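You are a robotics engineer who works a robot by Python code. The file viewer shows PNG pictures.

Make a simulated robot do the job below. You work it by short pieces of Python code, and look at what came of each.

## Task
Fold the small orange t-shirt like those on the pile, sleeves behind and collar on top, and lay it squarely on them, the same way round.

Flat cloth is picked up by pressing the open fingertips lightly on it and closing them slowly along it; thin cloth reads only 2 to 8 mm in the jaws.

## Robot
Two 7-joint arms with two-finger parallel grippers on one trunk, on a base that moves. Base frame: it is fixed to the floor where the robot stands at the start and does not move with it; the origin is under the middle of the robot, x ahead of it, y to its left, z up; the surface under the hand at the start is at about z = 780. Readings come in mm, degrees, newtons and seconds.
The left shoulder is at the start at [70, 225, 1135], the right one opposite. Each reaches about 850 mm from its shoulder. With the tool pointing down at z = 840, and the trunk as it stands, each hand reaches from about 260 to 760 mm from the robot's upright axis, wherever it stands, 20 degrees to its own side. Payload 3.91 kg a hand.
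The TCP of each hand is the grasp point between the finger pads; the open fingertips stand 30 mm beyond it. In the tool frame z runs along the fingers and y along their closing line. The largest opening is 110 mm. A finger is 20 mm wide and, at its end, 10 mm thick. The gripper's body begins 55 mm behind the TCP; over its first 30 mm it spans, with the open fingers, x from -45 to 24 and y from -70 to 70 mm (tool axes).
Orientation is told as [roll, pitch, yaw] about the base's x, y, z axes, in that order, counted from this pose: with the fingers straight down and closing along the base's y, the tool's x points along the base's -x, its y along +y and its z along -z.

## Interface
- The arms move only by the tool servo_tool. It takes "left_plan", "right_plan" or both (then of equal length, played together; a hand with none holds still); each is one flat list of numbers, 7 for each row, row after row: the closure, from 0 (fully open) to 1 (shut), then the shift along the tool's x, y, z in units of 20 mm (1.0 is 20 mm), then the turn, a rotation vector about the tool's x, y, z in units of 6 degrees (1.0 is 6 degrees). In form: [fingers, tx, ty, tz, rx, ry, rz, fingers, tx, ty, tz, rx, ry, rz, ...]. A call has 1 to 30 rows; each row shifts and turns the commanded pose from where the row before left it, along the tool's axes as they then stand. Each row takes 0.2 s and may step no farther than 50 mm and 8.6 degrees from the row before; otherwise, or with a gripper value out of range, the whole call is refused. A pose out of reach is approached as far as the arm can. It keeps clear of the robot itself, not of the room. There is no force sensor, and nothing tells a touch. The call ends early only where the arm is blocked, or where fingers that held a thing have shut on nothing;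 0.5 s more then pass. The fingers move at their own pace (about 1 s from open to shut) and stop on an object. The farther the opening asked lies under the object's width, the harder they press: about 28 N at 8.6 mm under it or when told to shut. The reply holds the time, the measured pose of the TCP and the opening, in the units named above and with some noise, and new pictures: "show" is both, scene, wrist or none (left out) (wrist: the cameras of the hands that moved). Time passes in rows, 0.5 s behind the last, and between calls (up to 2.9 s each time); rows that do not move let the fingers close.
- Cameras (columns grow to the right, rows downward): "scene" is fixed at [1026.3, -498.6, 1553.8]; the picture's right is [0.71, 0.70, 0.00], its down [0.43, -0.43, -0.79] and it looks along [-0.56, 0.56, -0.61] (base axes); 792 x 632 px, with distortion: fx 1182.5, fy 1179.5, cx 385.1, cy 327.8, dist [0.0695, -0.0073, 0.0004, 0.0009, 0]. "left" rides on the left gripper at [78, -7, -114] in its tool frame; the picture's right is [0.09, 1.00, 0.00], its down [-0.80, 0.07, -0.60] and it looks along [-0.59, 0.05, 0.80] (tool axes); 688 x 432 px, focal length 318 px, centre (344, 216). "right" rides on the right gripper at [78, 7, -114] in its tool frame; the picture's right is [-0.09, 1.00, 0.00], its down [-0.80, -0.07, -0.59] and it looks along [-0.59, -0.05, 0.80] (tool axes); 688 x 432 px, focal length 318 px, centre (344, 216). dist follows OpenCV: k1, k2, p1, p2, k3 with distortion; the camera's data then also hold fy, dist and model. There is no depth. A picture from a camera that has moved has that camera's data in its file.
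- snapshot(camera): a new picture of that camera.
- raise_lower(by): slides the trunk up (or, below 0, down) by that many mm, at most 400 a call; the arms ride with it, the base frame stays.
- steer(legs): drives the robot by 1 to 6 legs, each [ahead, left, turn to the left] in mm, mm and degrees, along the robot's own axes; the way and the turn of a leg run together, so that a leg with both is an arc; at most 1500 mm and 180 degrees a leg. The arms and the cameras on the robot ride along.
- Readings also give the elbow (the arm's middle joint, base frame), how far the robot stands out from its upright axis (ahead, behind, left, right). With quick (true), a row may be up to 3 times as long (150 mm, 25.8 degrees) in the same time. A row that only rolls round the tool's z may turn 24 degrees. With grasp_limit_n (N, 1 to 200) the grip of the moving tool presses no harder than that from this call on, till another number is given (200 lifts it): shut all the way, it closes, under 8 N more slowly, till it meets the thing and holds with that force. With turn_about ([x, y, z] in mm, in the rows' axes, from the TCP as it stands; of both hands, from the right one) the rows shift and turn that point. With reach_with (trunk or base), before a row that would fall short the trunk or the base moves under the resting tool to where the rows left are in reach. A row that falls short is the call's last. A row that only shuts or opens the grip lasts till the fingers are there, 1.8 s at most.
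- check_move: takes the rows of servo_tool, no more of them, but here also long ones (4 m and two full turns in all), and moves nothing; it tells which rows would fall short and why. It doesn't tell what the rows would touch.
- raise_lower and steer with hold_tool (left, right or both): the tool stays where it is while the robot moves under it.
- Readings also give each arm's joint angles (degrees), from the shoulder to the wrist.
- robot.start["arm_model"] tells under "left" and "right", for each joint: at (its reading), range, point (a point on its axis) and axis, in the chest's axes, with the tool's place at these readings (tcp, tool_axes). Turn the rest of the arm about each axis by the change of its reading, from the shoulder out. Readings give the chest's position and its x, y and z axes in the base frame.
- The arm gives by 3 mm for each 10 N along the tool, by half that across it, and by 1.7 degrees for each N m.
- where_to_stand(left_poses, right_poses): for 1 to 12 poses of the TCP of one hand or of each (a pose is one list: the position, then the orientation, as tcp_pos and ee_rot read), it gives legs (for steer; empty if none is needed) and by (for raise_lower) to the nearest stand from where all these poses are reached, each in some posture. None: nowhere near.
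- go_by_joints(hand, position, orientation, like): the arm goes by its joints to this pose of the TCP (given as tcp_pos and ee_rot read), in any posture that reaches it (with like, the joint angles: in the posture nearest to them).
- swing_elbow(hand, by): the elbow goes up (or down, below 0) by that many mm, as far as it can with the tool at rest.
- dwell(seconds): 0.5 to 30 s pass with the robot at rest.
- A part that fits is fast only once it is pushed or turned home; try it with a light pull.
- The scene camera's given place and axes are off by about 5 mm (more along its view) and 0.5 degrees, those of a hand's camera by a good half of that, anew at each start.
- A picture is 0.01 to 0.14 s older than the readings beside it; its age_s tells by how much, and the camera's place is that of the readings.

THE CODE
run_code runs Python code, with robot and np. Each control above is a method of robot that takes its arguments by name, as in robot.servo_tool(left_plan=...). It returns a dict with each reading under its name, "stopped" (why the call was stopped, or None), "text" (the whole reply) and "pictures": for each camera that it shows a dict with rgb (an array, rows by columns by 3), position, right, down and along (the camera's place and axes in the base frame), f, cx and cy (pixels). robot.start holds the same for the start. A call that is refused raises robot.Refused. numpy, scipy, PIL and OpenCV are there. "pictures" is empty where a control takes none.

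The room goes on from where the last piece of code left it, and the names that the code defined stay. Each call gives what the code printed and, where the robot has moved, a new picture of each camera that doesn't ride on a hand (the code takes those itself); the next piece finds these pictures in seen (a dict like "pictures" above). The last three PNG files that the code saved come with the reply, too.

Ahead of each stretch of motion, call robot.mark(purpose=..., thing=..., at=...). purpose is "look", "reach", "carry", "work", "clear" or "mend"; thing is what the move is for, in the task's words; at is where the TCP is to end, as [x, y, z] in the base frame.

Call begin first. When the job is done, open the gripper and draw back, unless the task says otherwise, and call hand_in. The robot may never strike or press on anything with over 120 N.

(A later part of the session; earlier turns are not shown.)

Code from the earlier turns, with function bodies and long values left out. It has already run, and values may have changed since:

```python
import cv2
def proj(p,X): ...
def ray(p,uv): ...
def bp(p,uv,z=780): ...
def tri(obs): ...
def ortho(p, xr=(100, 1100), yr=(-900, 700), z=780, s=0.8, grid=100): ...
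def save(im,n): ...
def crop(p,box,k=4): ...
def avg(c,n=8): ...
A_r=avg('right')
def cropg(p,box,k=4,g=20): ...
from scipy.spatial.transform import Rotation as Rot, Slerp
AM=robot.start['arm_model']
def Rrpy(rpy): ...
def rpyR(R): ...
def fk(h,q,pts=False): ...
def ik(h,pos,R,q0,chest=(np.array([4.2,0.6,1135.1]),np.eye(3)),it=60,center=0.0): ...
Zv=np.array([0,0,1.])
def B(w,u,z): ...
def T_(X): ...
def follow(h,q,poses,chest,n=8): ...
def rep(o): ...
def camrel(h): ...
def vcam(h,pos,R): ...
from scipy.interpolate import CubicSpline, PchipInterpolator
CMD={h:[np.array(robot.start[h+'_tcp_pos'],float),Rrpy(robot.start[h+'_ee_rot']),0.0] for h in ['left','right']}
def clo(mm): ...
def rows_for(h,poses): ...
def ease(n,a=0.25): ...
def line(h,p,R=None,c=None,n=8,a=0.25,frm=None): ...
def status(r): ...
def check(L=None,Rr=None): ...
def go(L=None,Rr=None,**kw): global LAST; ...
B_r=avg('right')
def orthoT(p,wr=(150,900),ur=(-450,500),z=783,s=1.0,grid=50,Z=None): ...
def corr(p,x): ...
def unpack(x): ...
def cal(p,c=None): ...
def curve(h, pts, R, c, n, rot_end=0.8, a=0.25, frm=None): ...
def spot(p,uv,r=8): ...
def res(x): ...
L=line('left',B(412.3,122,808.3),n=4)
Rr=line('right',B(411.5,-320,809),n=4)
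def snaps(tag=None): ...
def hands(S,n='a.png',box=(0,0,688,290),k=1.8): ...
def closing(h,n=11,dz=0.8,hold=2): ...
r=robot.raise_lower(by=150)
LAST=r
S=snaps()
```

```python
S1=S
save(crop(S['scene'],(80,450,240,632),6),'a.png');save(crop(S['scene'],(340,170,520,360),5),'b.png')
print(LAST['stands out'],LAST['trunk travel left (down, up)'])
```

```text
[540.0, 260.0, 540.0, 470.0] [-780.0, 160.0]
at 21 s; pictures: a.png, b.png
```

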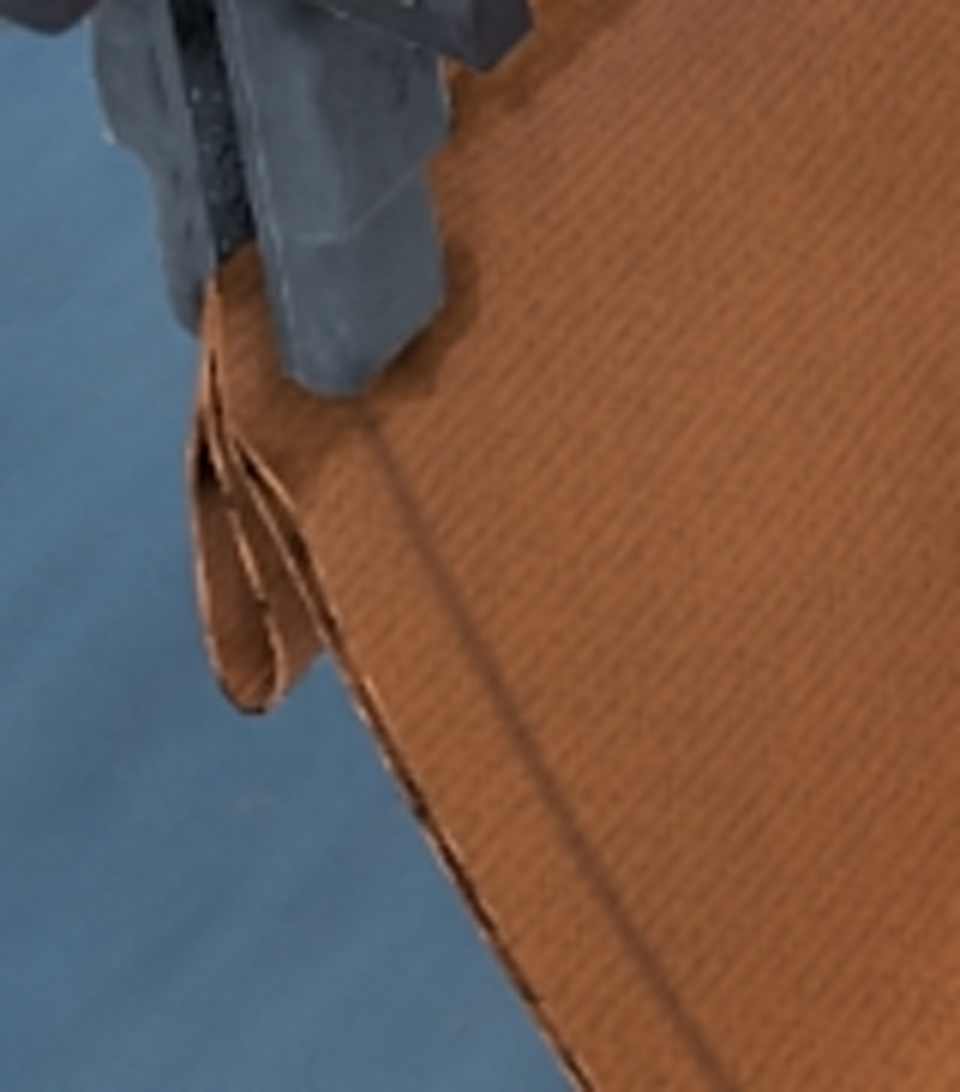

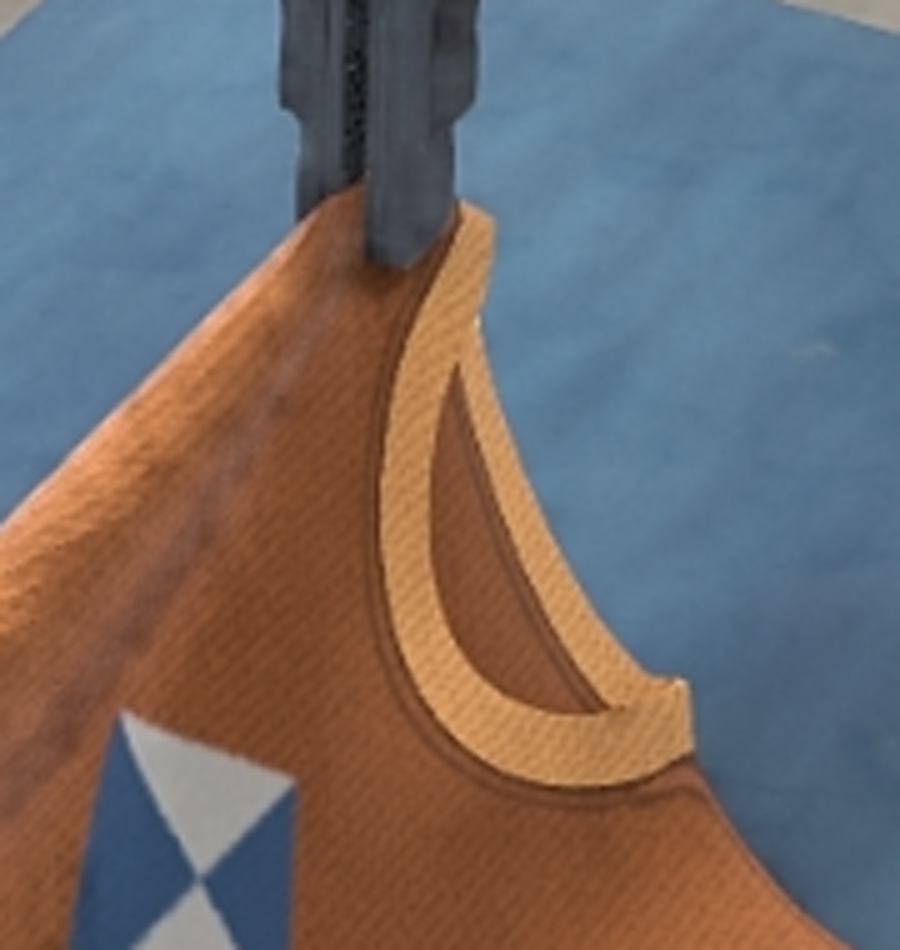

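```python
def Rz(d): return Rot.from_euler('z',d,degrees=True).as_matrix()
def Rax(a,d): return Rot.from_rotvec(np.array(a)/np.linalg.norm(a)*np.radians(d)).as_matrix()
def chestof(w,u,hd,z): return (B(w,u,z),Rz(hd))
def pair(c,ang,half=80,tilt=0):
    # ang: base azimuth from the right hand to the left hand; cameras outward; tilt about that line
    d=np.array([np.cos(np.radians(ang)),np.sin(np.radians(ang)),0]);Tt=Rax(d,tilt)
    return {'left':(c+half*d,Tt@Rrpy([0,0,ang-180])),'right':(c-half*d,Tt@Rrpy([0,0,ang]))}
qn={h:np.array(LAST[h+'_joint angles']) for h in CMD}
def trial(mode,a,ug,base2,zc=1285):
    c1=chestof(4,0,0,zc);c2=chestof(*base2,zc)
    a0=15.7 if mode=='ccw' else 195.7;sg=1 if mode=='ccw' else -1
    for h in ['left','right']:
        print(mode,h);c=B(a+95,ug,815)
        pz=pair(c,a0)[h]
        y1={'ccw':{'left':[-120],'right':[-160,-250]},'cw':{'left':[-30],'right':[-120]}}[mode][h]
        o=follow(h,qn[h],[(pz[0]+[0,0,80],Rrpy([0,0,y])) for y in y1]+[pz],c1,n=5);rep(o[-1:])
        seq=[pair(B(a+95,ug,1100),a0+sg*k)[h] for k in (0,45,90)]
        o=follow(h,o[-1][0],seq,c1,n=5);rep(o)
        a1=a0+sg*180+4.7
        seq=[pair(B(355,-790,1090),a1-sg*45)[h],pair(B(355,-790,1090),a1)[h],pair(B(345,-660,950),a1,tilt=10*sg)[h],pair(B(337,-530,850),a1,tilt=40*sg)[h]]
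        o=follow(h,o[-1][0],seq,c2,n=5);rep(o)
print(T_(pair(B(337,-530,850),200.4,tilt=40)['left'][1][:,2]))
trial('ccw',350,-95,(0,-660,25))
trial('cw',350,-95,(0,-540,0))
```

```text
[ 0.05266906 -0.64062616 -0.76604444]
ccw left
   [  85.    2. -131.   61.  -50.   14.   -8.] 0.0 [ 368.  220. 1249.]
   [ 116.   11. -116.   80.  -75.   29.   -8.] 0.0 [ 339.  268. 1411.]
   [ 117.   24. -112.   95.  -77.   24.   39.] 0.0 [ 323.  331. 1408.]
   [ 118.   31. -109.  111.  -78.   22.   93.] 0.0 [ 307.  364. 1408.]
   [116.  -9. -95. 105. -74.  23. 157.] 0.0 [ 411. -356. 1415.]
   [114. -23. -96.  75. -84.  35. 172.] 80.1 [ 424. -423. 1393.]
   [ 60.  19. -82. 118. -84. -24. 172.] 31.5 [ 337. -224. 1142.]
   [ 31.  62. -76. 119. -40.  -7. 120.] 0.0 [ 113. -136. 1154.]
ccw right
   [ 64.  12. -98.  86. -74. -25. 146.] 0.0 [ 335. -268. 1151.]
   [110.  14. -95. 109. -83.  19. 169.] 0.0 [ 347. -279. 1387.]
   [ 119.   20. -108.  109.  -74.   24.  117.] 0.0 [ 324. -311. 1421.]
   [ 123.   15. -118.   97.  -68.   30.   64.] 0.0 [ 320. -287. 1439.]
   [ 137.   56. -131.  126.  -76.   20.   24.] 0.0 [ 555. -973. 1410.]
   [ 131.   44. -125.  120.  -72.   22.  -14.] 0.0 [ 579. -914. 1425.]
   [ 106.    9. -124.   99.  -67.   11.    2.] 0.0 [ 609. -715. 1358.]
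   [  80.  -23. -124.   53.  -84.    4.   -9.] 66.1 [ 517. -580. 1230.]
cw left
   [ 54.  15. -85.  86. -81. -34. 172.] 0.1 [ 309.  285. 1114.]
   [ 110.   16. -100.   98.  -84.   28.  172.] 70.4 [ 346.  291. 1383.]
   [ 116.   28. -102.  118.  -79.   20.  150.] 0.0 [ 318.  348. 1402.]
   [ 122.   30. -114.  111.  -74.   24.   95.] 0.0 [ 301.  359. 1424.]
   [ 120.   -3. -114.   87.  -66.   32.   66.] 0.0 [ 473. -330. 1431.]
   [ 123.  -17. -124.   70.  -58.   44.   20.] 0.0 [ 456. -397. 1429.]
   [ 108.   14. -126.  103.  -46.    7.   18.] 0.0 [ 497. -240. 1365.]
   [  85.   56. -135.  111.   -6.   -1.  -28.] 0.0 [ 389.  -54. 1256.]
cw right
   [  72.  -15. -110.   32.  -67.    3.  -56.] 0.0 [ 339. -131. 1190.]
   [ 109.   -5. -107.   61.  -83.   26.  -41.] 0.0 [ 352. -178. 1378.]
   [ 111.    7. -107.   75.  -82.   23.    6.] 0.0 [ 352. -243. 1386.]
   [ 113.   19. -105.   94.  -81.   21.   58.] 0.0 [ 339. -302. 1395.]
   [ 122.   56. -112.  127.  -84.   17.   93.] 0.0 [ 372. -983. 1376.]
   [ 122.   50. -109.  135.  -80.   19.  153.] 0.0 [ 389. -964. 1391.]
   [  89.   15. -106.  121.  -84.   -7.  172.] 17.3 [ 506. -807. 1278.]
   [  78.  -23. -121.   82.  -84.   -5.  172.] 78.5 [ 473. -612. 1219.]
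at 21 s; pictures: none, as the robot has not moved
```

```python
def marg(h,o):
    rg=np.array(AM[h]['range']);m=[]
    for q,e,el in o: m.append(min(np.minimum(q-rg[:,0],rg[:,1]-q)[[1,3,6]]) if e<1 else -e)
    return np.round(m)
def g2(phi,cx,cy,zc):
    c1=chestof(4,0,0,zc);out={}
    for h in ['left','right']:
        pz=pair(np.array([cx,cy,815.]),180+phi)[h]
        y1={'left':[-30],'right':[-120]}[h]
        o=follow(h,qn[h],[(pz[0]+[0,0,80],Rrpy([0,0,y])) for y in y1]+[pz]+[pair(np.array([cx,cy,z]),180+phi-k)[h] for z,k in [(950,0),(1080,5),(1100,45),(1100,85)]],c1,n=3)
        out[h]=o[1:]
    return out
for zc in (1210,1285):
  for phi,cx,cy in [(0,460,0),(-10,460,0),(-10,460,-40),(-10,490,0),(-20,470,0)]:
    o=g2(phi,cx,cy,zc);print(zc,phi,cx,cy,{h:marg(h,o[h]).tolist() for h in o})
o0=g2(-10,460,0,1210);qm={h:o0[h][-1][0] for h in o0}
def pl2(base2,zc,tl=35):
    c2=chestof(*base2,zc);out={};a1=20.4
    for h in ['left','right']:
        seq=[pair(B(355,-790,1090),a1+30)[h],pair(B(355,-790,1090),a1)[h],pair(B(345,-660,950),a1,tilt=-10)[h],pair(B(337,-530,850),a1,tilt=-tl)[h],pair(B(335,-490,900),a1,tilt=-tl)[h]]
        out[h]=follow(h,qm[h],seq,c2,n=3)
    return out
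for zc in (1210,1285):
  for b in [(0,-300,-20),(0,-300,-35),(0,-380,-10),(0,-380,-25),(0,-450,-15),(-30,-380,-20),(-30,-450,-10)]:
    o=pl2(b,zc);print(zc,b,{h:marg(h,o[h]).tolist() for h in o})
```

```text
1210 0 460 0 {'left': [0.0, -25.0, -14.0, 34.0, 42.0], 'right': [24.0, 27.0, 25.0, 36.0, 46.0]}
1210 -10 460 0 {'left': [6.0, 0.0, 6.0, 35.0, 43.0], 'right': [27.0, 30.0, 28.0, 39.0, 44.0]}
1210 -10 460 -40 {'left': [4.0, -3.0, 4.0, 40.0, 37.0], 'right': [34.0, 37.0, 35.0, 45.0, 40.0]}
1210 -10 490 0 {'left': [11.0, 5.0, 11.0, 42.0, 40.0], 'right': [22.0, 26.0, 23.0, 35.0, 44.0]}
1210 -20 470 0 {'left': [18.0, 12.0, 19.0, 39.0, 40.0], 'right': [29.0, 32.0, 30.0, 40.0, 43.0]}
1285 0 460 0 {'left': [4.0, -12.0, -16.0, 32.0, 40.0], 'right': [19.0, 27.0, 28.0, 39.0, 45.0]}
1285 -10 460 0 {'left': [14.0, 4.0, 5.0, 33.0, 43.0], 'right': [22.0, 30.0, 31.0, 42.0, 41.0]}
1285 -10 460 -40 {'left': [13.0, 3.0, 3.0, 38.0, 39.0], 'right': [30.0, 36.0, 38.0, 48.0, 38.0]}
1285 -10 490 0 {'left': [19.0, 9.0, 10.0, 40.0, 43.0], 'right': [14.0, 25.0, 26.0, 38.0, 47.0]}
1285 -20 470 0 {'left': [26.0, 17.0, 18.0, 37.0, 43.0], 'right': [24.0, 31.0, 33.0, 43.0, 41.0]}
1210 (0, -300, -20) {'left': [-23.0, -46.0, 19.0, 31.0, 20.0], 'right': [57.0, 54.0, 29.0, 1.0, -7.0]}
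1210 (0, -300, -35) {'left': [14.0, -15.0, 50.0, 20.0, 10.0], 'right': [29.0, 36.0, 33.0, -13.0, -28.0]}
1210 (0, -380, -10) {'left': [-17.0, -40.0, 24.0, 28.0, 18.0], 'right': [40.0, 32.0, 16.0, -31.0, -38.0]}
1210 (0, -380, -25) {'left': [18.0, 7.0, 43.0, 18.0, 8.0], 'right': [50.0, 46.0, 29.0, -31.0, -46.0]}
1210 (0, -450, -15) {'left': [18.0, 8.0, 39.0, 18.0, 10.0], 'right': [36.0, 29.0, 10.0, -48.0, -64.0]}
1210 (-30, -380, -20) {'left': [7.0, -9.0, 40.0, 25.0, 16.0], 'right': [52.0, 48.0, 29.0, -23.0, -38.0]}
1210 (-30, -450, -10) {'left': [9.0, -3.0, 29.0, 25.0, 18.0], 'right': [38.0, 31.0, 11.0, -38.0, -54.0]}
1285 (0, -300, -20) {'left': [-22.0, -45.0, 18.0, 40.0, 28.0], 'right': [60.0, 51.0, 34.0, 5.0, -6.0]}
1285 (0, -300, -35) {'left': [18.0, -5.0, 49.0, 30.0, 19.0], 'right': [33.0, 39.0, 32.0, -12.0, -31.0]}
1285 (0, -380, -10) {'left': [-14.0, -40.0, 25.0, 38.0, 27.0], 'right': [38.0, 30.0, 22.0, -22.0, -36.0]}
1285 (0, -380, -25) {'left': [20.0, 9.0, 43.0, 28.0, 17.0], 'right': [52.0, 44.0, 31.0, -31.0, -50.0]}
1285 (0, -450, -15) {'left': [19.0, 9.0, 40.0, 28.0, 18.0], 'right': [33.0, 27.0, 13.0, -45.0, -65.0]}
1285 (-30, -380, -20) {'left': [10.0, -3.0, 38.0, 35.0, 24.0], 'right': [54.0, 46.0, 31.0, -24.0, -42.0]}
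1285 (-30, -450, -10) {'left': [10.0, -2.0, 33.0, 35.0, 26.0], 'right': [35.0, 29.0, 14.0, -35.0, -55.0]}
at 21 s; pictures: none, as the robot has not moved
```

```python
PHI=-15.0
Sv=np.array([np.cos(np.radians(PHI)),np.sin(np.radians(PHI)),0]);Av=np.cross(Zv,Sv)
O=np.array([470.,0,780])-95*Sv     # near edge of the strip, at its middle, on the table
def SP(s,a,h): return O+s*Sv+a*Av+h*Zv
def S_(X): d=np.asarray(X)-O;return np.stack([d@Sv,d@Av,d[...,2]],-1)
HALF=221.0
def hold1(h,s,ht,tilt=0,c=1.0,phi=PHI,cen=None):
    # fingertip centre at (s, ht); tilt>0 points the fingers toward +s
    R=Rax(Av,-tilt)@Rrpy([0,0,phi-90]);tip=SP(s,HALF if h=='left' else -HALF,ht)
    return (tip-30*R[:,2],R,c)
c0=(CMD['left'][0]+CMD['right'][0])/2;c1=SP(-20,0,378+30);n=14
L=[];Rr=[]
for t in ease(n,0.3):
    k=t**1.6
    c=np.r_[c0[:2]+(c1-c0)[:2]*k,c0[2]+(c1[2]-c0[2])*t];ph=15.7+(PHI-15.7)*k
    ax=Rz(ph)@[0,1,0];R=Rrpy([0,0,ph-90])
    L.append((c+HALF*ax,R,1.0));Rr.append((c-HALF*ax,R,1.0))
print(L[0][0]-CMD['left'][0],Rr[0][0]-CMD['right'][0],L[-1][0],Rr[-1][0],hold1('left',-20,378)[0],S_(O+hold1('left',0,0,40)[1][:,2]))
way=[(115,262,0),(200,185,0),(190,166,0),(100,85,22),(21,14,40),(-30,50,40)]
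check(L+[hold1('left',*w) for w in way],Rr+[hold1('right',*w) for w in way])
```

```text
[-0.25430237  0.01187709  5.93524005] [-0.08519579  0.05986867  5.23524005] [ 416.11753894  243.2337978  1188.        ] [ 301.71952101 -183.70541742 1188.        ] [ 416.11753894  243.2337978  1188.        ] [ 6.42787610e-01  1.13708202e-15 -7.66044443e-01]
every row is in reach
at 21 s; pictures: scene
```

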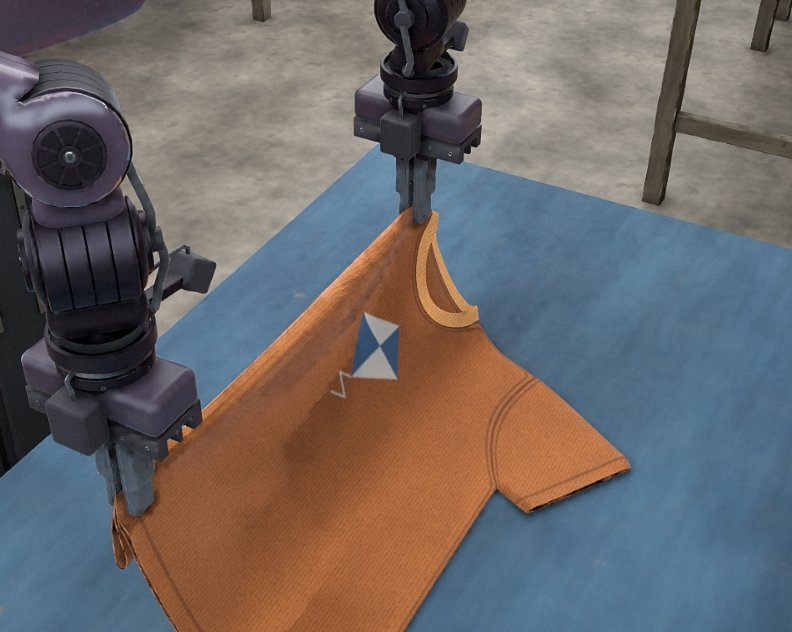

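```python
robot.mark(purpose='work',thing='small orange t-shirt',at=[float(v) for v in Rr[-1][0]])
r=go(L,Rr)
S=snaps();S2=S;hands(S)
```

```text
t 24.5 stopped None
left wuz [ 464.8  121.2 1189.3] err [-1.6 -0.3  1.3] rot [0.1, 0.0, -104.9] rerr 0.14 open 3.4 q [150.3, 47.4, -131.2, 117.0, -80.6, 36.4, 43.4]
right wuz [ 240.8 -258.2 1189. ] err [0.1 0.3 1. ] rot [0.0, -0.1, -105.0] rerr 0.1 open 5.3 q [152.9, 52.4, -114.4, 140.8, -79.4, 43.9, -80.8]
chest [3.7, 0.1, 1285.9] base [3.0, -1.1, 0.1]
at 25 s; pictures: scene, a.png
```

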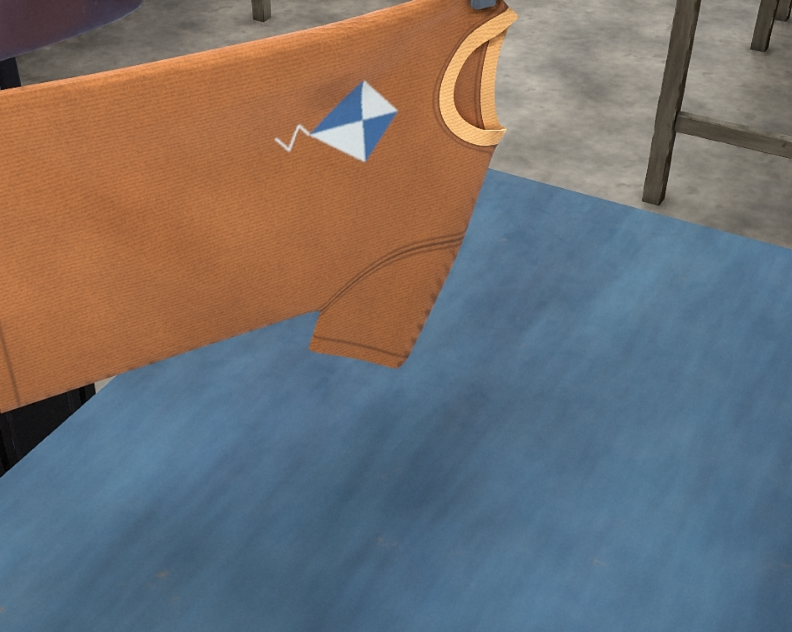

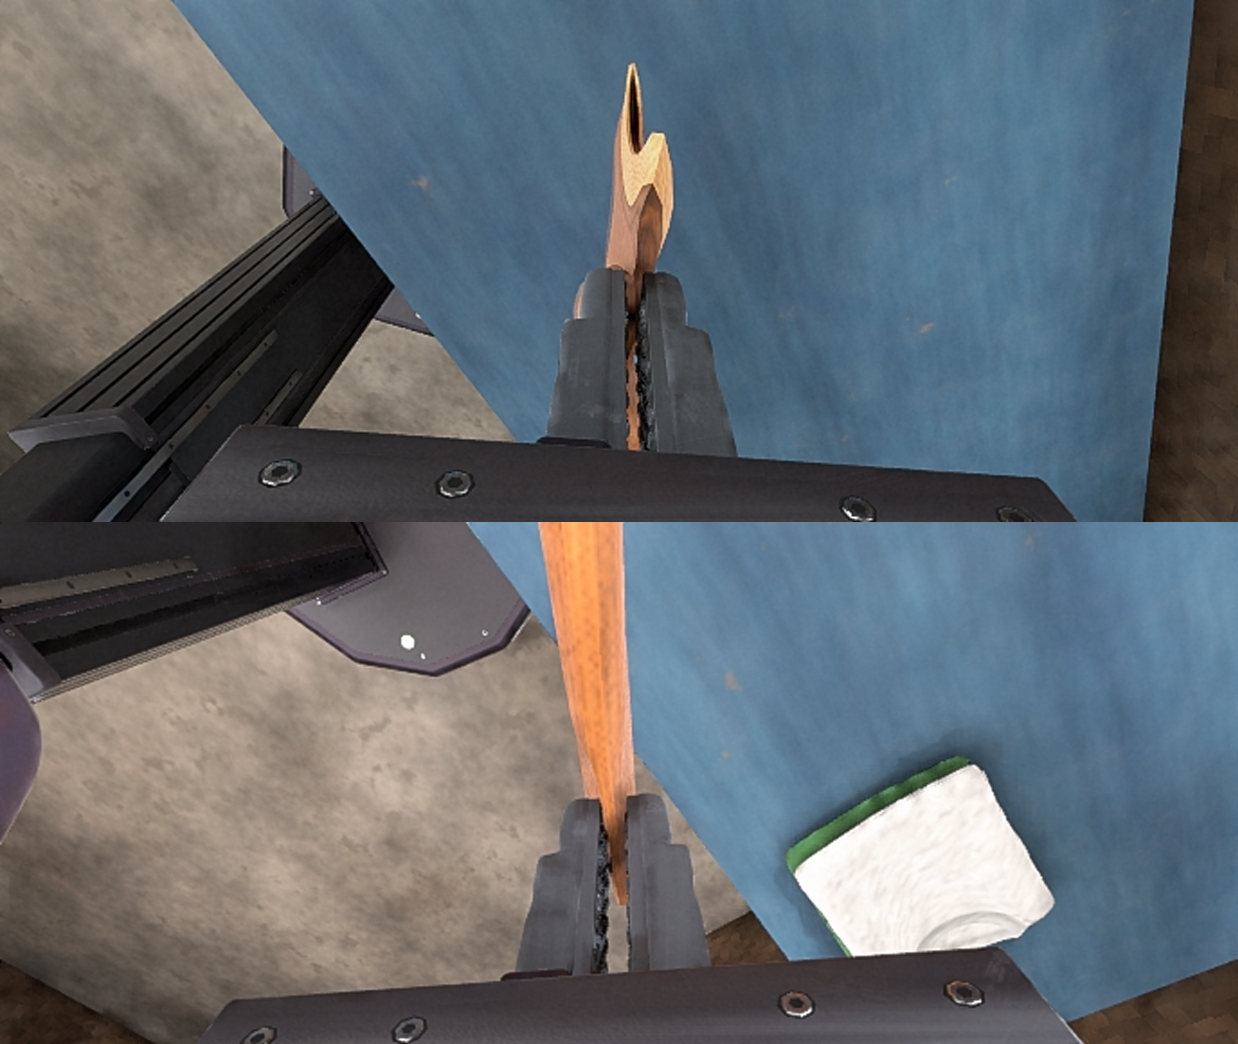

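```python
def onS(p,uv,s):
    d=ray(p,uv);o=np.array(p['position']);t=(s-(o-O)@Sv)/(d@Sv);return S_(o+t*d)
sc=cal(S2['scene'])
for k,uv in {'sleeve tip':(400,368),'sleeve low':(309,349),'armpit':(319,310),'hem corner':(0,412),'edge mid':(160,359),'kite c':(362,120),'colF':(497,144),'top mid':(200,58),'colN':(505,9)}.items(): print(k,onS(sc,uv,-20).round(0))
ims=[np.hstack([orthoT(cal(p),(200,500),(-850,-480),z,1.15) for p in (A_r,B_r,S2['right'])]) for z in (805,812,819)]
save(np.vstack(ims),'a.png')
```

```text
sleeve tip [-20. 150.   8.]
sleeve low [-20.  48.  73.]
armpit [-20.  60. 115.]
hem corner [ -20. -235.  121.]
edge mid [-20. -96. 120.]
kite c [-20. 107. 299.]
colF [-20. 251. 237.]
top mid [-20. -33. 387.]
colN [-20. 248. 368.]
at 25 s; pictures: a.png
```

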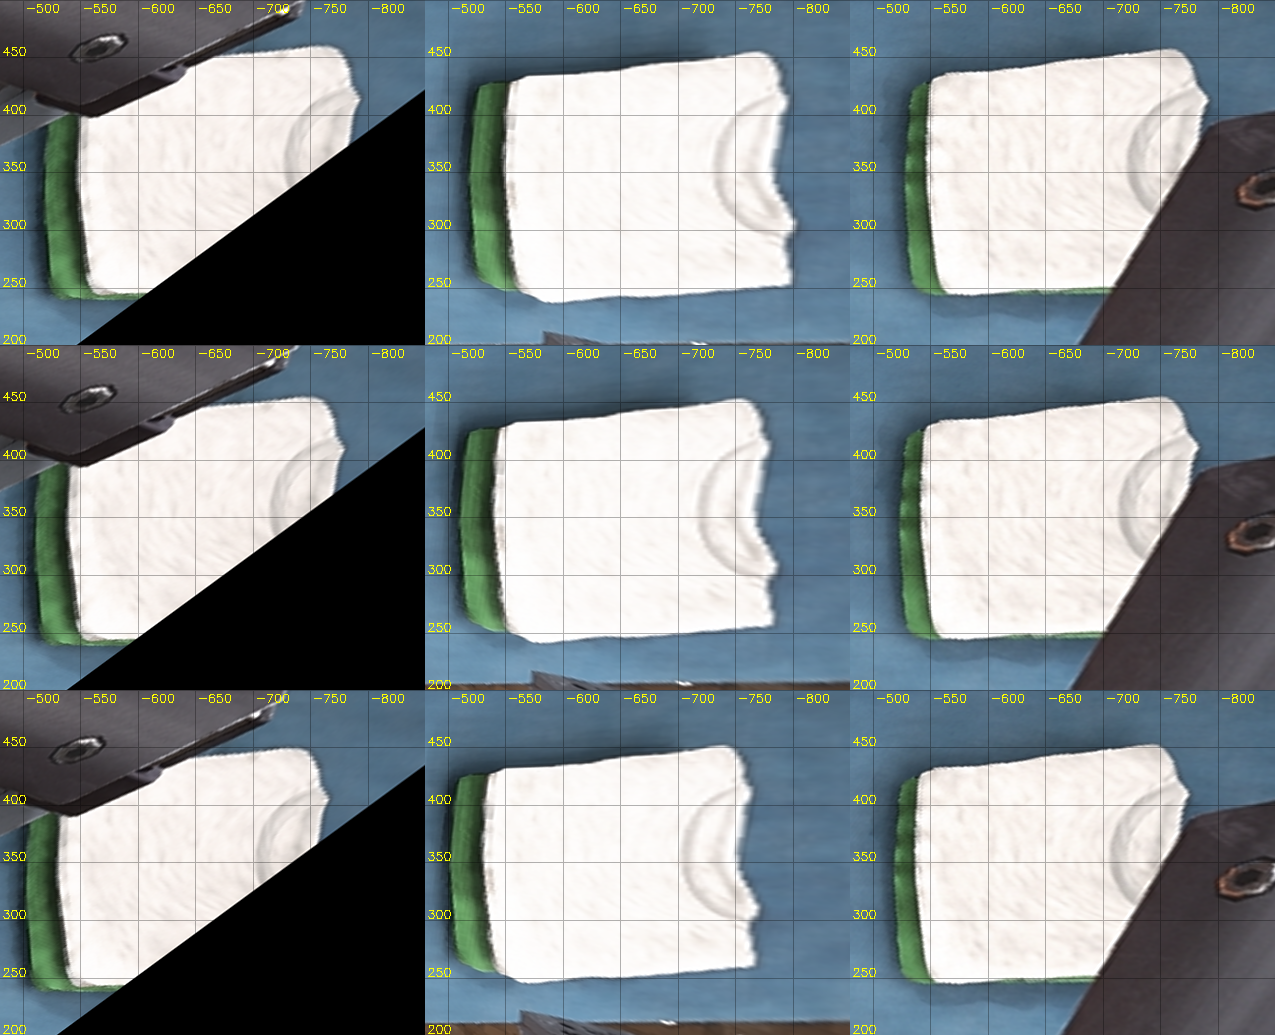

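```python
def sample(way,n,a=0.25,wt=None):
    way=np.array(way,float);d=np.r_[0,np.cumsum(np.linalg.norm(np.diff(way[:,:2],axis=0),axis=1))];d/=d[-1]
    f=PchipInterpolator(d,way)
    return [f(min(t,1)) for t in ease(n,a)]
pts=sample([(-20,378,0),(25,349,0),(115,263,0),(200,186,0)],16,0.2)
L=[hold1('left',*w) for w in pts];Rr=[hold1('right',*w) for w in pts]
robot.mark(purpose='work',thing='small orange t-shirt',at=[float(v) for v in Rr[-1][0]])
r=go(L,Rr)
S=snaps();S3=S;hands(S)
```

```text
t 29.5 stopped None
left wuz [654.8   9.4 997.5] err [-0.8  0.1  1.5] rot [0.1, 0.0, -104.9] rerr 0.14 open 3.4 q [104.5, 15.6, -129.1, 58.6, -65.7, 29.6, 29.9]
right wuz [ 429.6 -371.1  996.7] err [-0.3 -0.3  0.7] rot [0.0, -0.1, -104.9] rerr 0.14 open 5.3 q [112.2, 40.6, -126.4, 95.4, -67.0, 14.4, -112.7]
chest [6.6, -0.7, 1285.0] base [3.0, -1.1, 0.1]
at 30 s; pictures: scene, a.png
```

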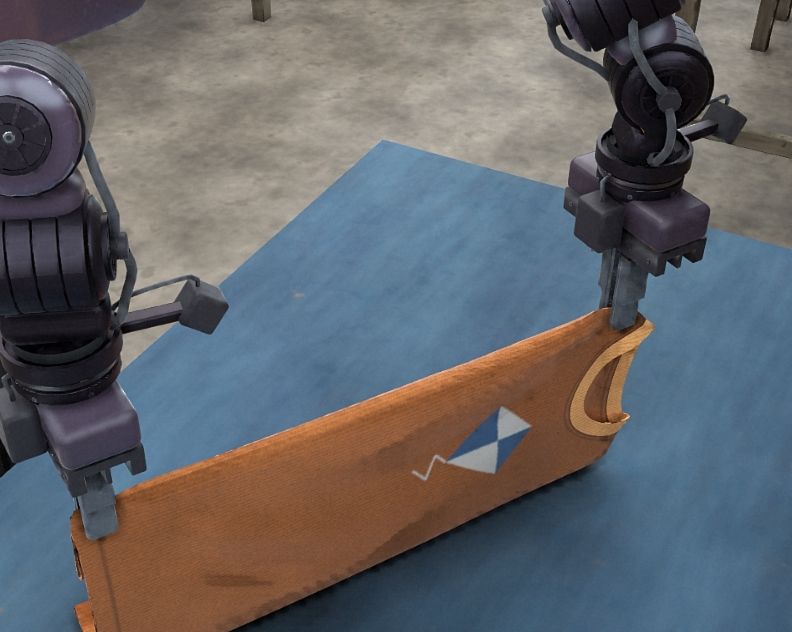

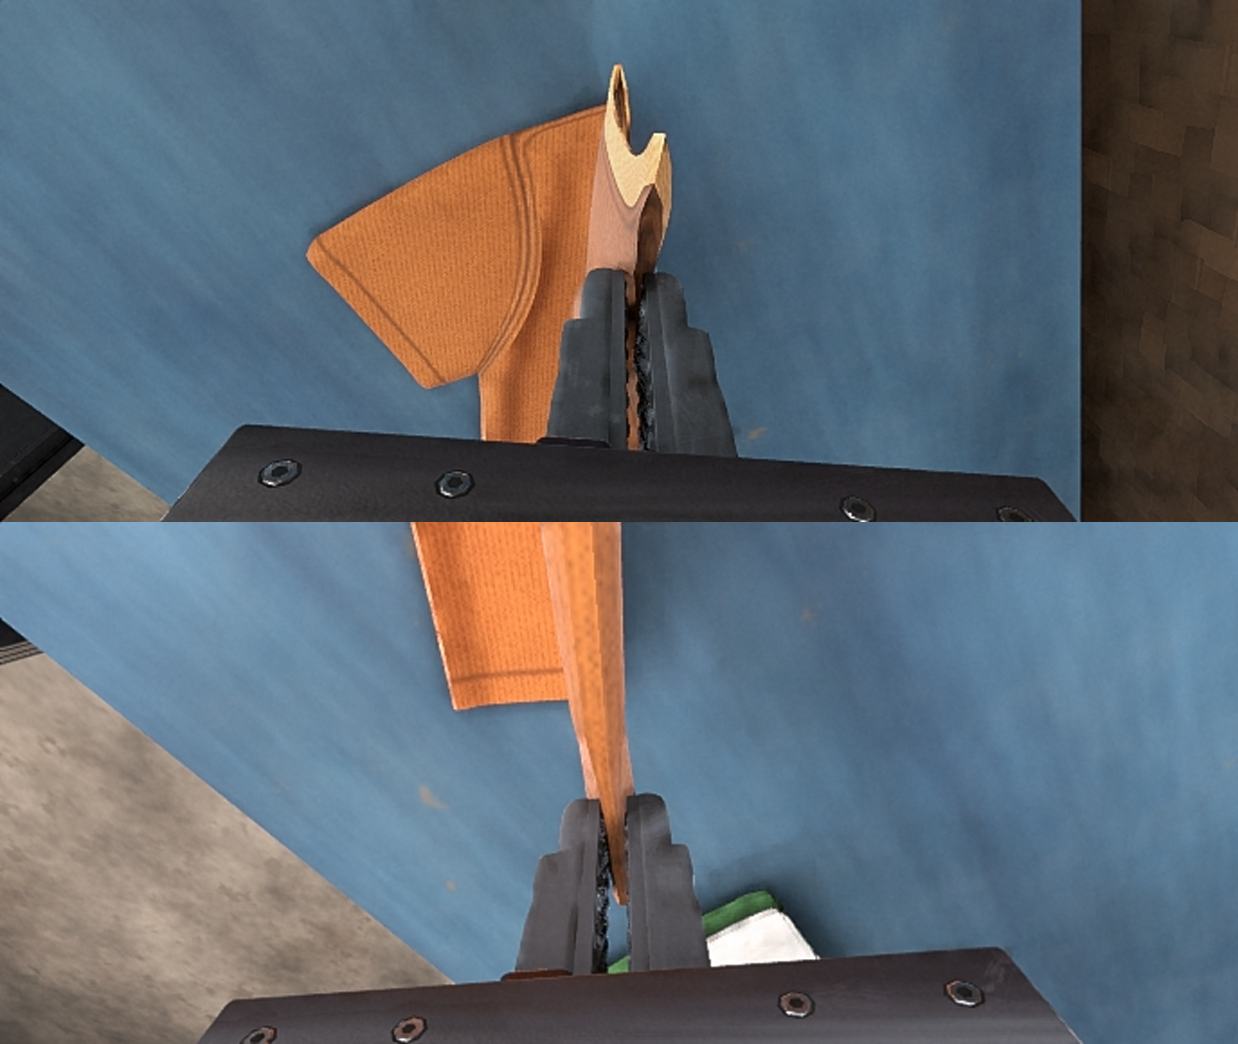

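```python
def orthoF(p,to,sr,ar,h,k=1.0,grid=50):
    H=int((sr[1]-sr[0])*k);W=int((ar[1]-ar[0])*k)
    Sg,Ag=np.meshgrid(sr[1]-np.arange(H)/k,ar[1]-np.arange(W)/k,indexing='ij')
    X=to(Sg[...,None],Ag[...,None],h)
    uv=np.nan_to_num(proj(p,X),nan=-100).astype(np.float32)
    im=cv2.remap(p['rgb'],uv[...,0],uv[...,1],cv2.INTER_CUBIC);ov=im.copy()
    for x in range(int(np.ceil(sr[0]/grid)*grid),int(sr[1])+1,grid):
        r=int(round((sr[1]-x)*k));cv2.line(ov,(0,r),(W,r),(255,255,255),1)
        for i in (im,ov):cv2.putText(i,str(x),(2,r-2),0,0.4,(255,255,0),1)
    for y in range(int(np.ceil(ar[0]/grid)*grid),int(ar[1])+1,grid):
        c=int(round((ar[1]-y)*k));cv2.line(ov,(c,0),(c,H),(255,255,255),1)
        for i in (im,ov):cv2.putText(i,str(y),(c+2,12),0,0.4,(255,255,0),1)
    return cv2.addWeighted(im,0.75,ov,0.25,0)
l,rr=cal(S3['left']),cal(S3['right'])
for k,p,uv in [('sleeve tip',l,(307/1.8,252/1.8)),('armpit',l,(478/1.8,375/1.8)),('edge',l,(481/1.8,438/1.8)),('shoulder',l,(510/1.8,134/1.8)),('hem',rr,(454/1.8,(709-522)/1.8)),('edge r',rr,(411/1.8,2/1.8))]:
    print(k,S_(bp(p,uv,785)).round(1))
save(np.hstack([orthoF(l,SP,(-50,260),(0,300),5,2),orthoF(rr,SP,(-50,260),(-300,0),5,2)]),'a.png')
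```

```text
sleeve tip [ 15.  140.2   5. ]
armpit [112.7  58.2   5. ]
edge [111.9  -0.8   5. ]
shoulder [138.2 218.6   5. ]
hem [ 105.9 -235.7    5. ]
edge r [ 108.3 -148.8    5. ]
at 30 s; pictures: a.png
```

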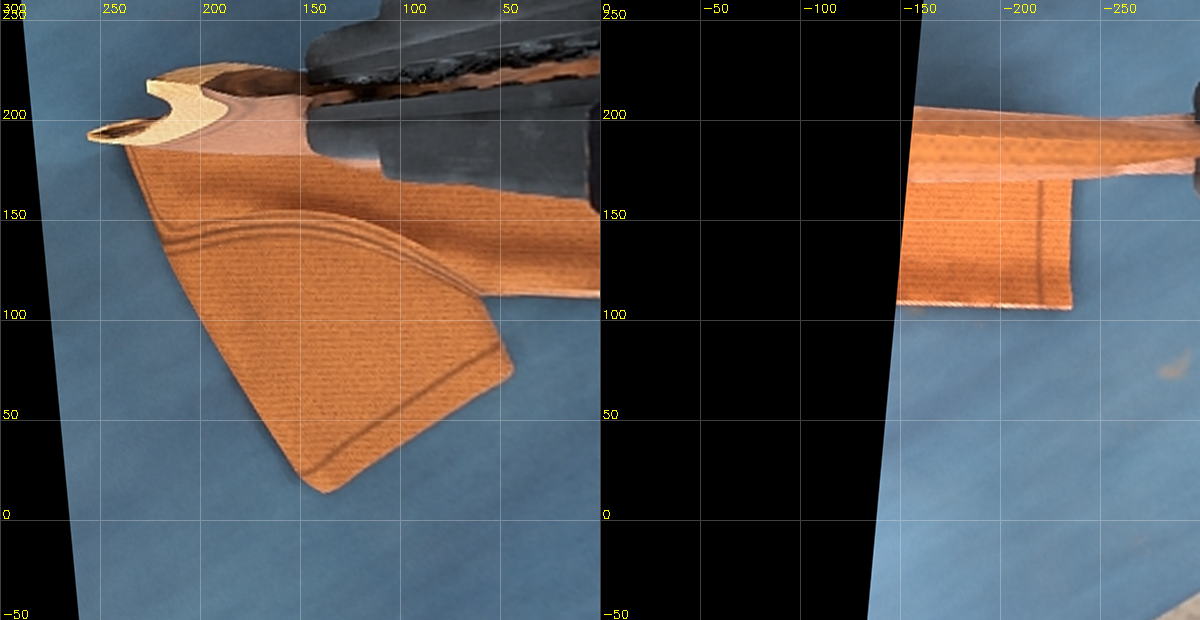

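```python
pts=sample([(200,186,0),(194,175,0),(178,160,4),(105,91,22),(34,24,38)],15,0.25)
L=[hold1('left',w[0]+2*min(1,i/8),w[1]-1,w[2]) for i,w in enumerate(pts)];Rr=[hold1('right',w[0],w[1]-0.5,w[2]) for w in pts]
check(L,Rr)
robot.mark(purpose='work',thing='small orange t-shirt',at=[float(v) for v in Rr[-1][0]])
r=go(L,Rr)
S=snaps();S4=S;hands(S)
save(orthoF(cal(S['scene']),SP,(-60,260),(-300,300),12,2),'b.png')
```

```text
every row is in reach
t 34.0 stopped None
left wuz [498.3 102.1 827.6] err [-0.4 -0.3  1. ] rot [38.0, 0.1, -104.8] rerr 0.22 open 3.4 q [70.1, 64.4, -123.1, 111.5, -0.3, -34.1, 2.1]
right wuz [ 270.9 -276.2  828.4] err [-0.4  0.4  1.3] rot [37.7, 0.0, -105.0] rerr 0.3 open 3.8 q [76.2, 39.6, -135.9, 123.2, -39.3, -74.2, -97.1]
chest [4.3, 0.7, 1285.4] base [3.0, -1.1, 0.1]
at 34 s; pictures: scene, a.png, b.png
```

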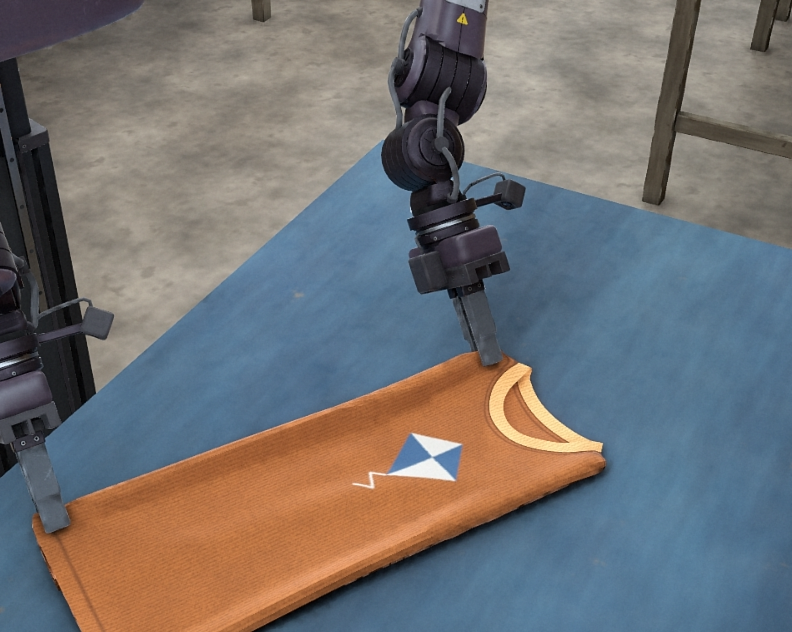

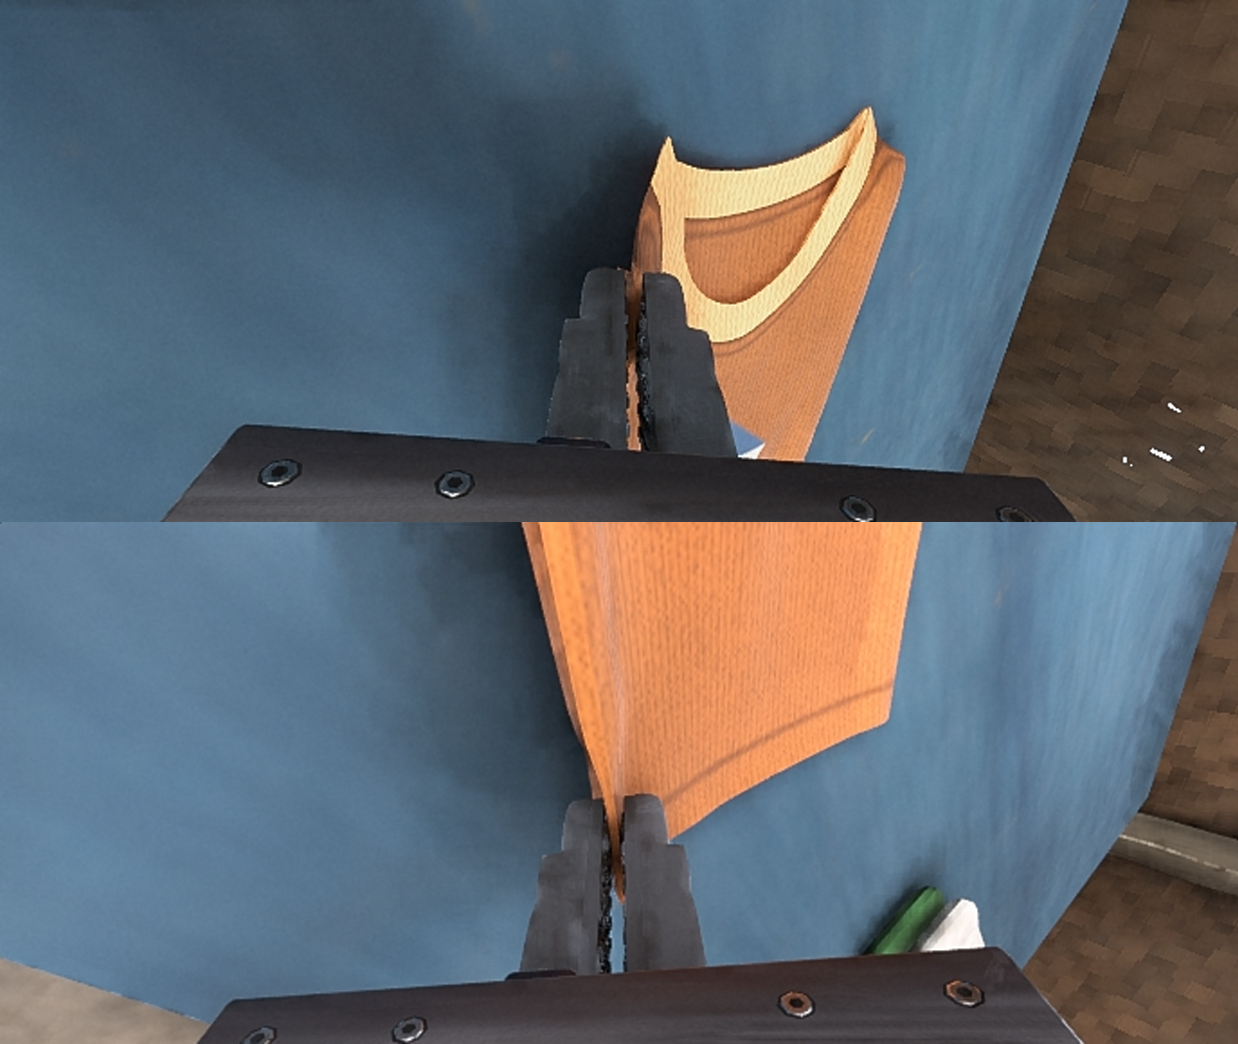

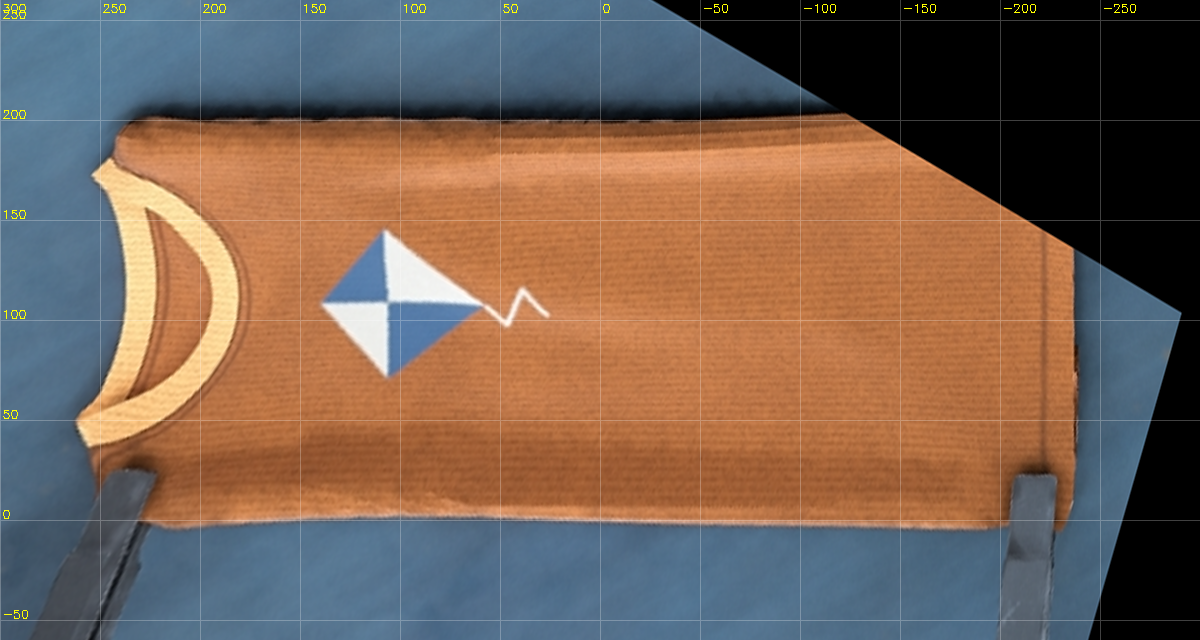

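```python
L=line('left',*hold1('left',20,14,42),n=4);Rr=line('right',*hold1('right',19,14,42),n=4)
check(L,Rr)
robot.mark(purpose='work',thing='small orange t-shirt',at=[float(v) for v in Rr[-1][0]])
r=go(L,Rr)
S=snaps();S5=S;hands(S)
save(orthoF(cal(S['scene']),SP,(-60,260),(-300,300),10,2),'b.png')
```

```text
every row is in reach
t 36.0 stopped None
left wuz [483.  111.4 816.9] err [-0.6 -0.   0.6] rot [41.9, 0.0, -104.8] rerr 0.22 open 3.4 q [62.9, 66.1, -122.7, 111.6, 12.4, -33.5, -7.0]
right wuz [ 255.4 -267.5  816.5] err [-1.6  0.7  0.2] rot [42.0, -0.1, -105.0] rerr 0.1 open 3.8 q [72.3, 34.9, -138.8, 121.4, -36.6, -82.4, -94.5]
chest [4.0, 0.8, 1285.0] base [3.0, -1.1, 0.1]
at 36 s; pictures: scene, a.png, b.png
```

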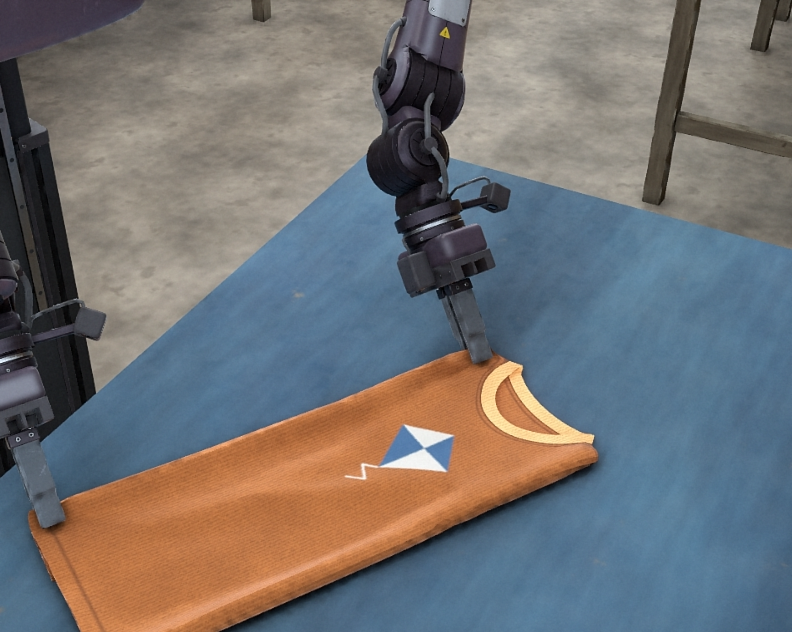

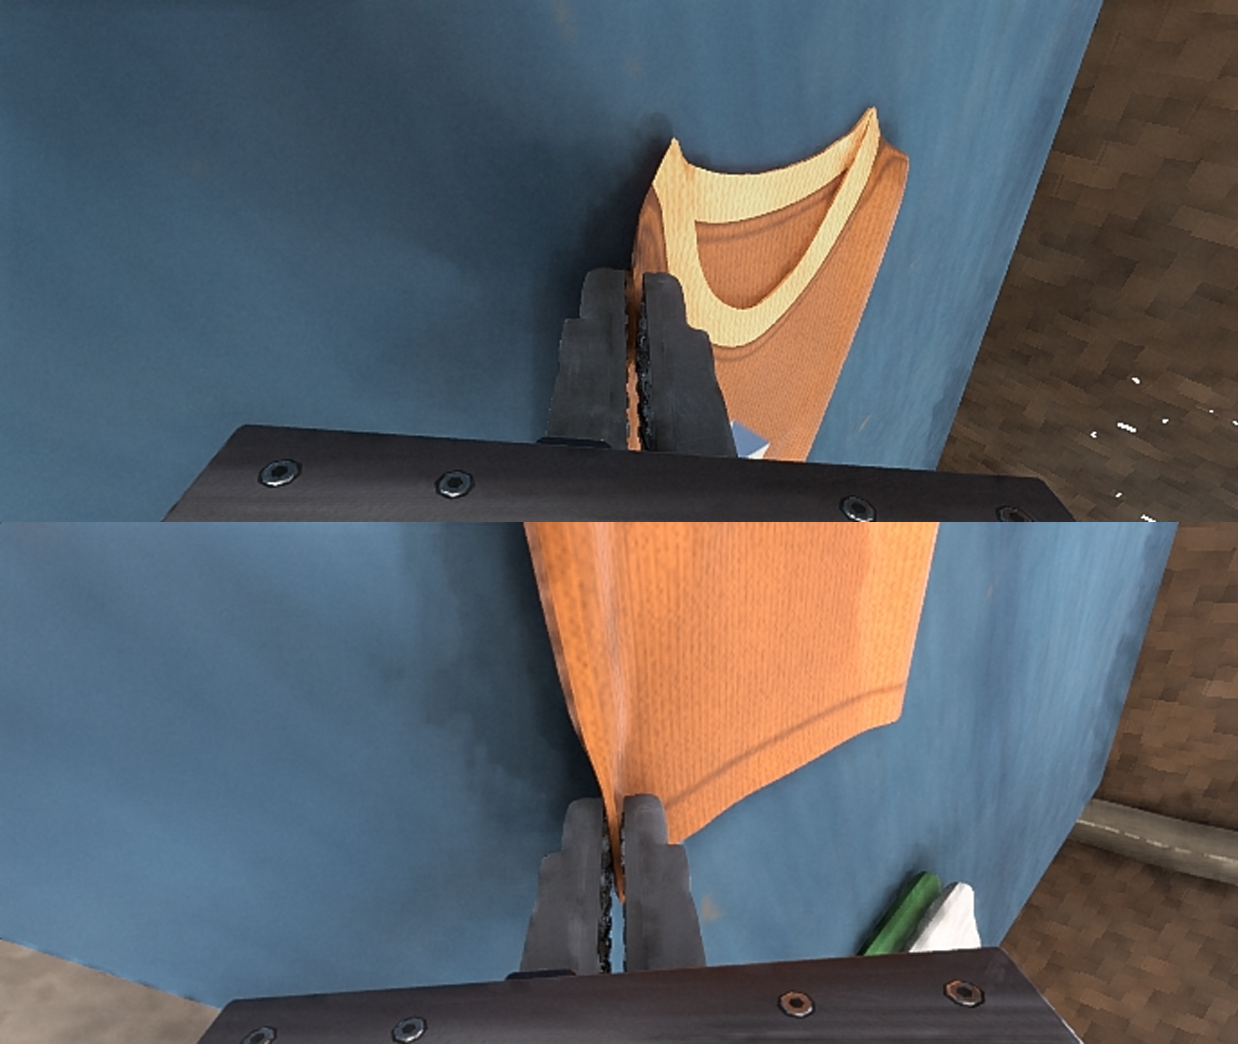

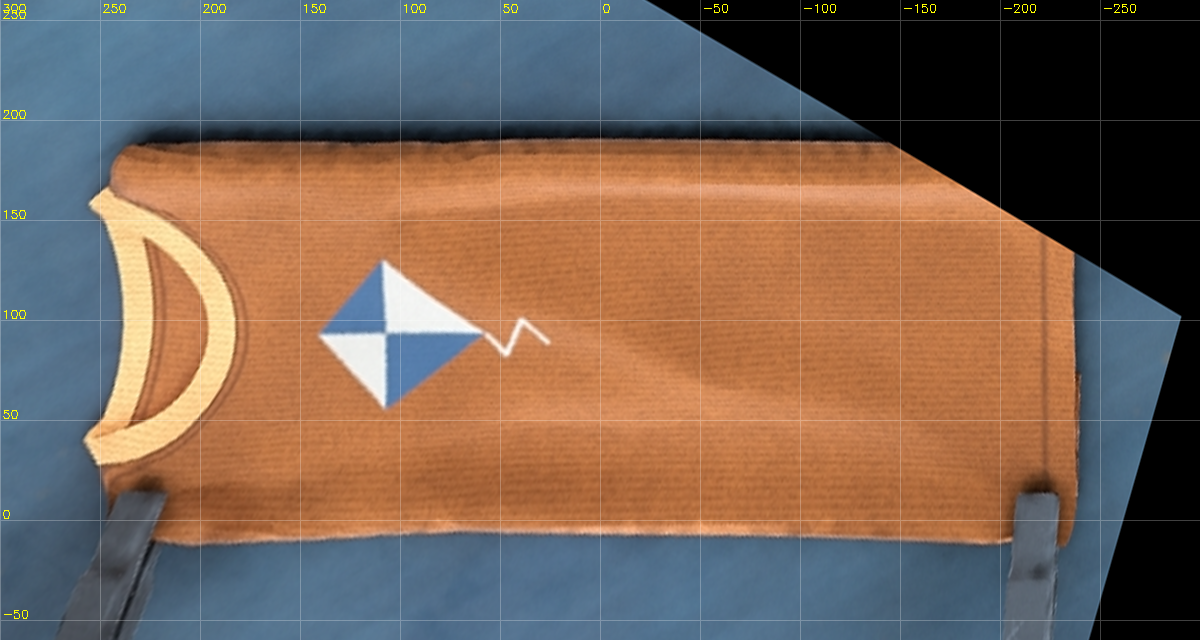

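```python
def release(h,back,op=24,up=8.5,sgn=1):
    p,R,c=CMD[h];y=R[:,1]*np.sign(R[2,1])
    o=[(p+y*up*0.5,R,clo(op*0.58)),(p+y*up,R,clo(op))]
    o+=[(o[-1][0]+back*1.0,R,clo(op))]
    p1=o[-1][0]
    o+=curve(h,[p1+back*35+Zv*8,p1+back*48+Zv*45],R,clo(op),7,frm=o[-1],a=0.3)
    return o
L=release('left',-Sv);Rr=release('right',-Sv)
check(L,Rr)
robot.mark(purpose='clear',thing='small orange t-shirt',at=[float(v) for v in Rr[-1][0]])
r=go(L,Rr)
S=snaps();S6=S;hands(S)
save(orthoF(cal(S['scene']),SP,(-60,260),(-300,300),10,2),'b.png')
```

```text
every row is in reach
t 38.5 stopped None
left wuz [446.  132.9 868. ] err [-0.9 -0.3  1. ] rot [41.7, -0.1, -104.8] rerr 0.37 open 23.6 q [64.5, 79.2, -122.4, 125.1, 11.2, -34.7, -13.3]
right wuz [ 219.  -246.3  867.8] err [-1.3  0.1  0.8] rot [41.9, -0.2, -105.0] rerr 0.22 open 23.9 q [63.1, 46.5, -127.1, 133.3, -37.9, -92.9, -105.7]
chest [3.1, 0.7, 1285.0] base [3.0, -1.1, 0.1]
at 38 s; pictures: scene, a.png, b.png
```

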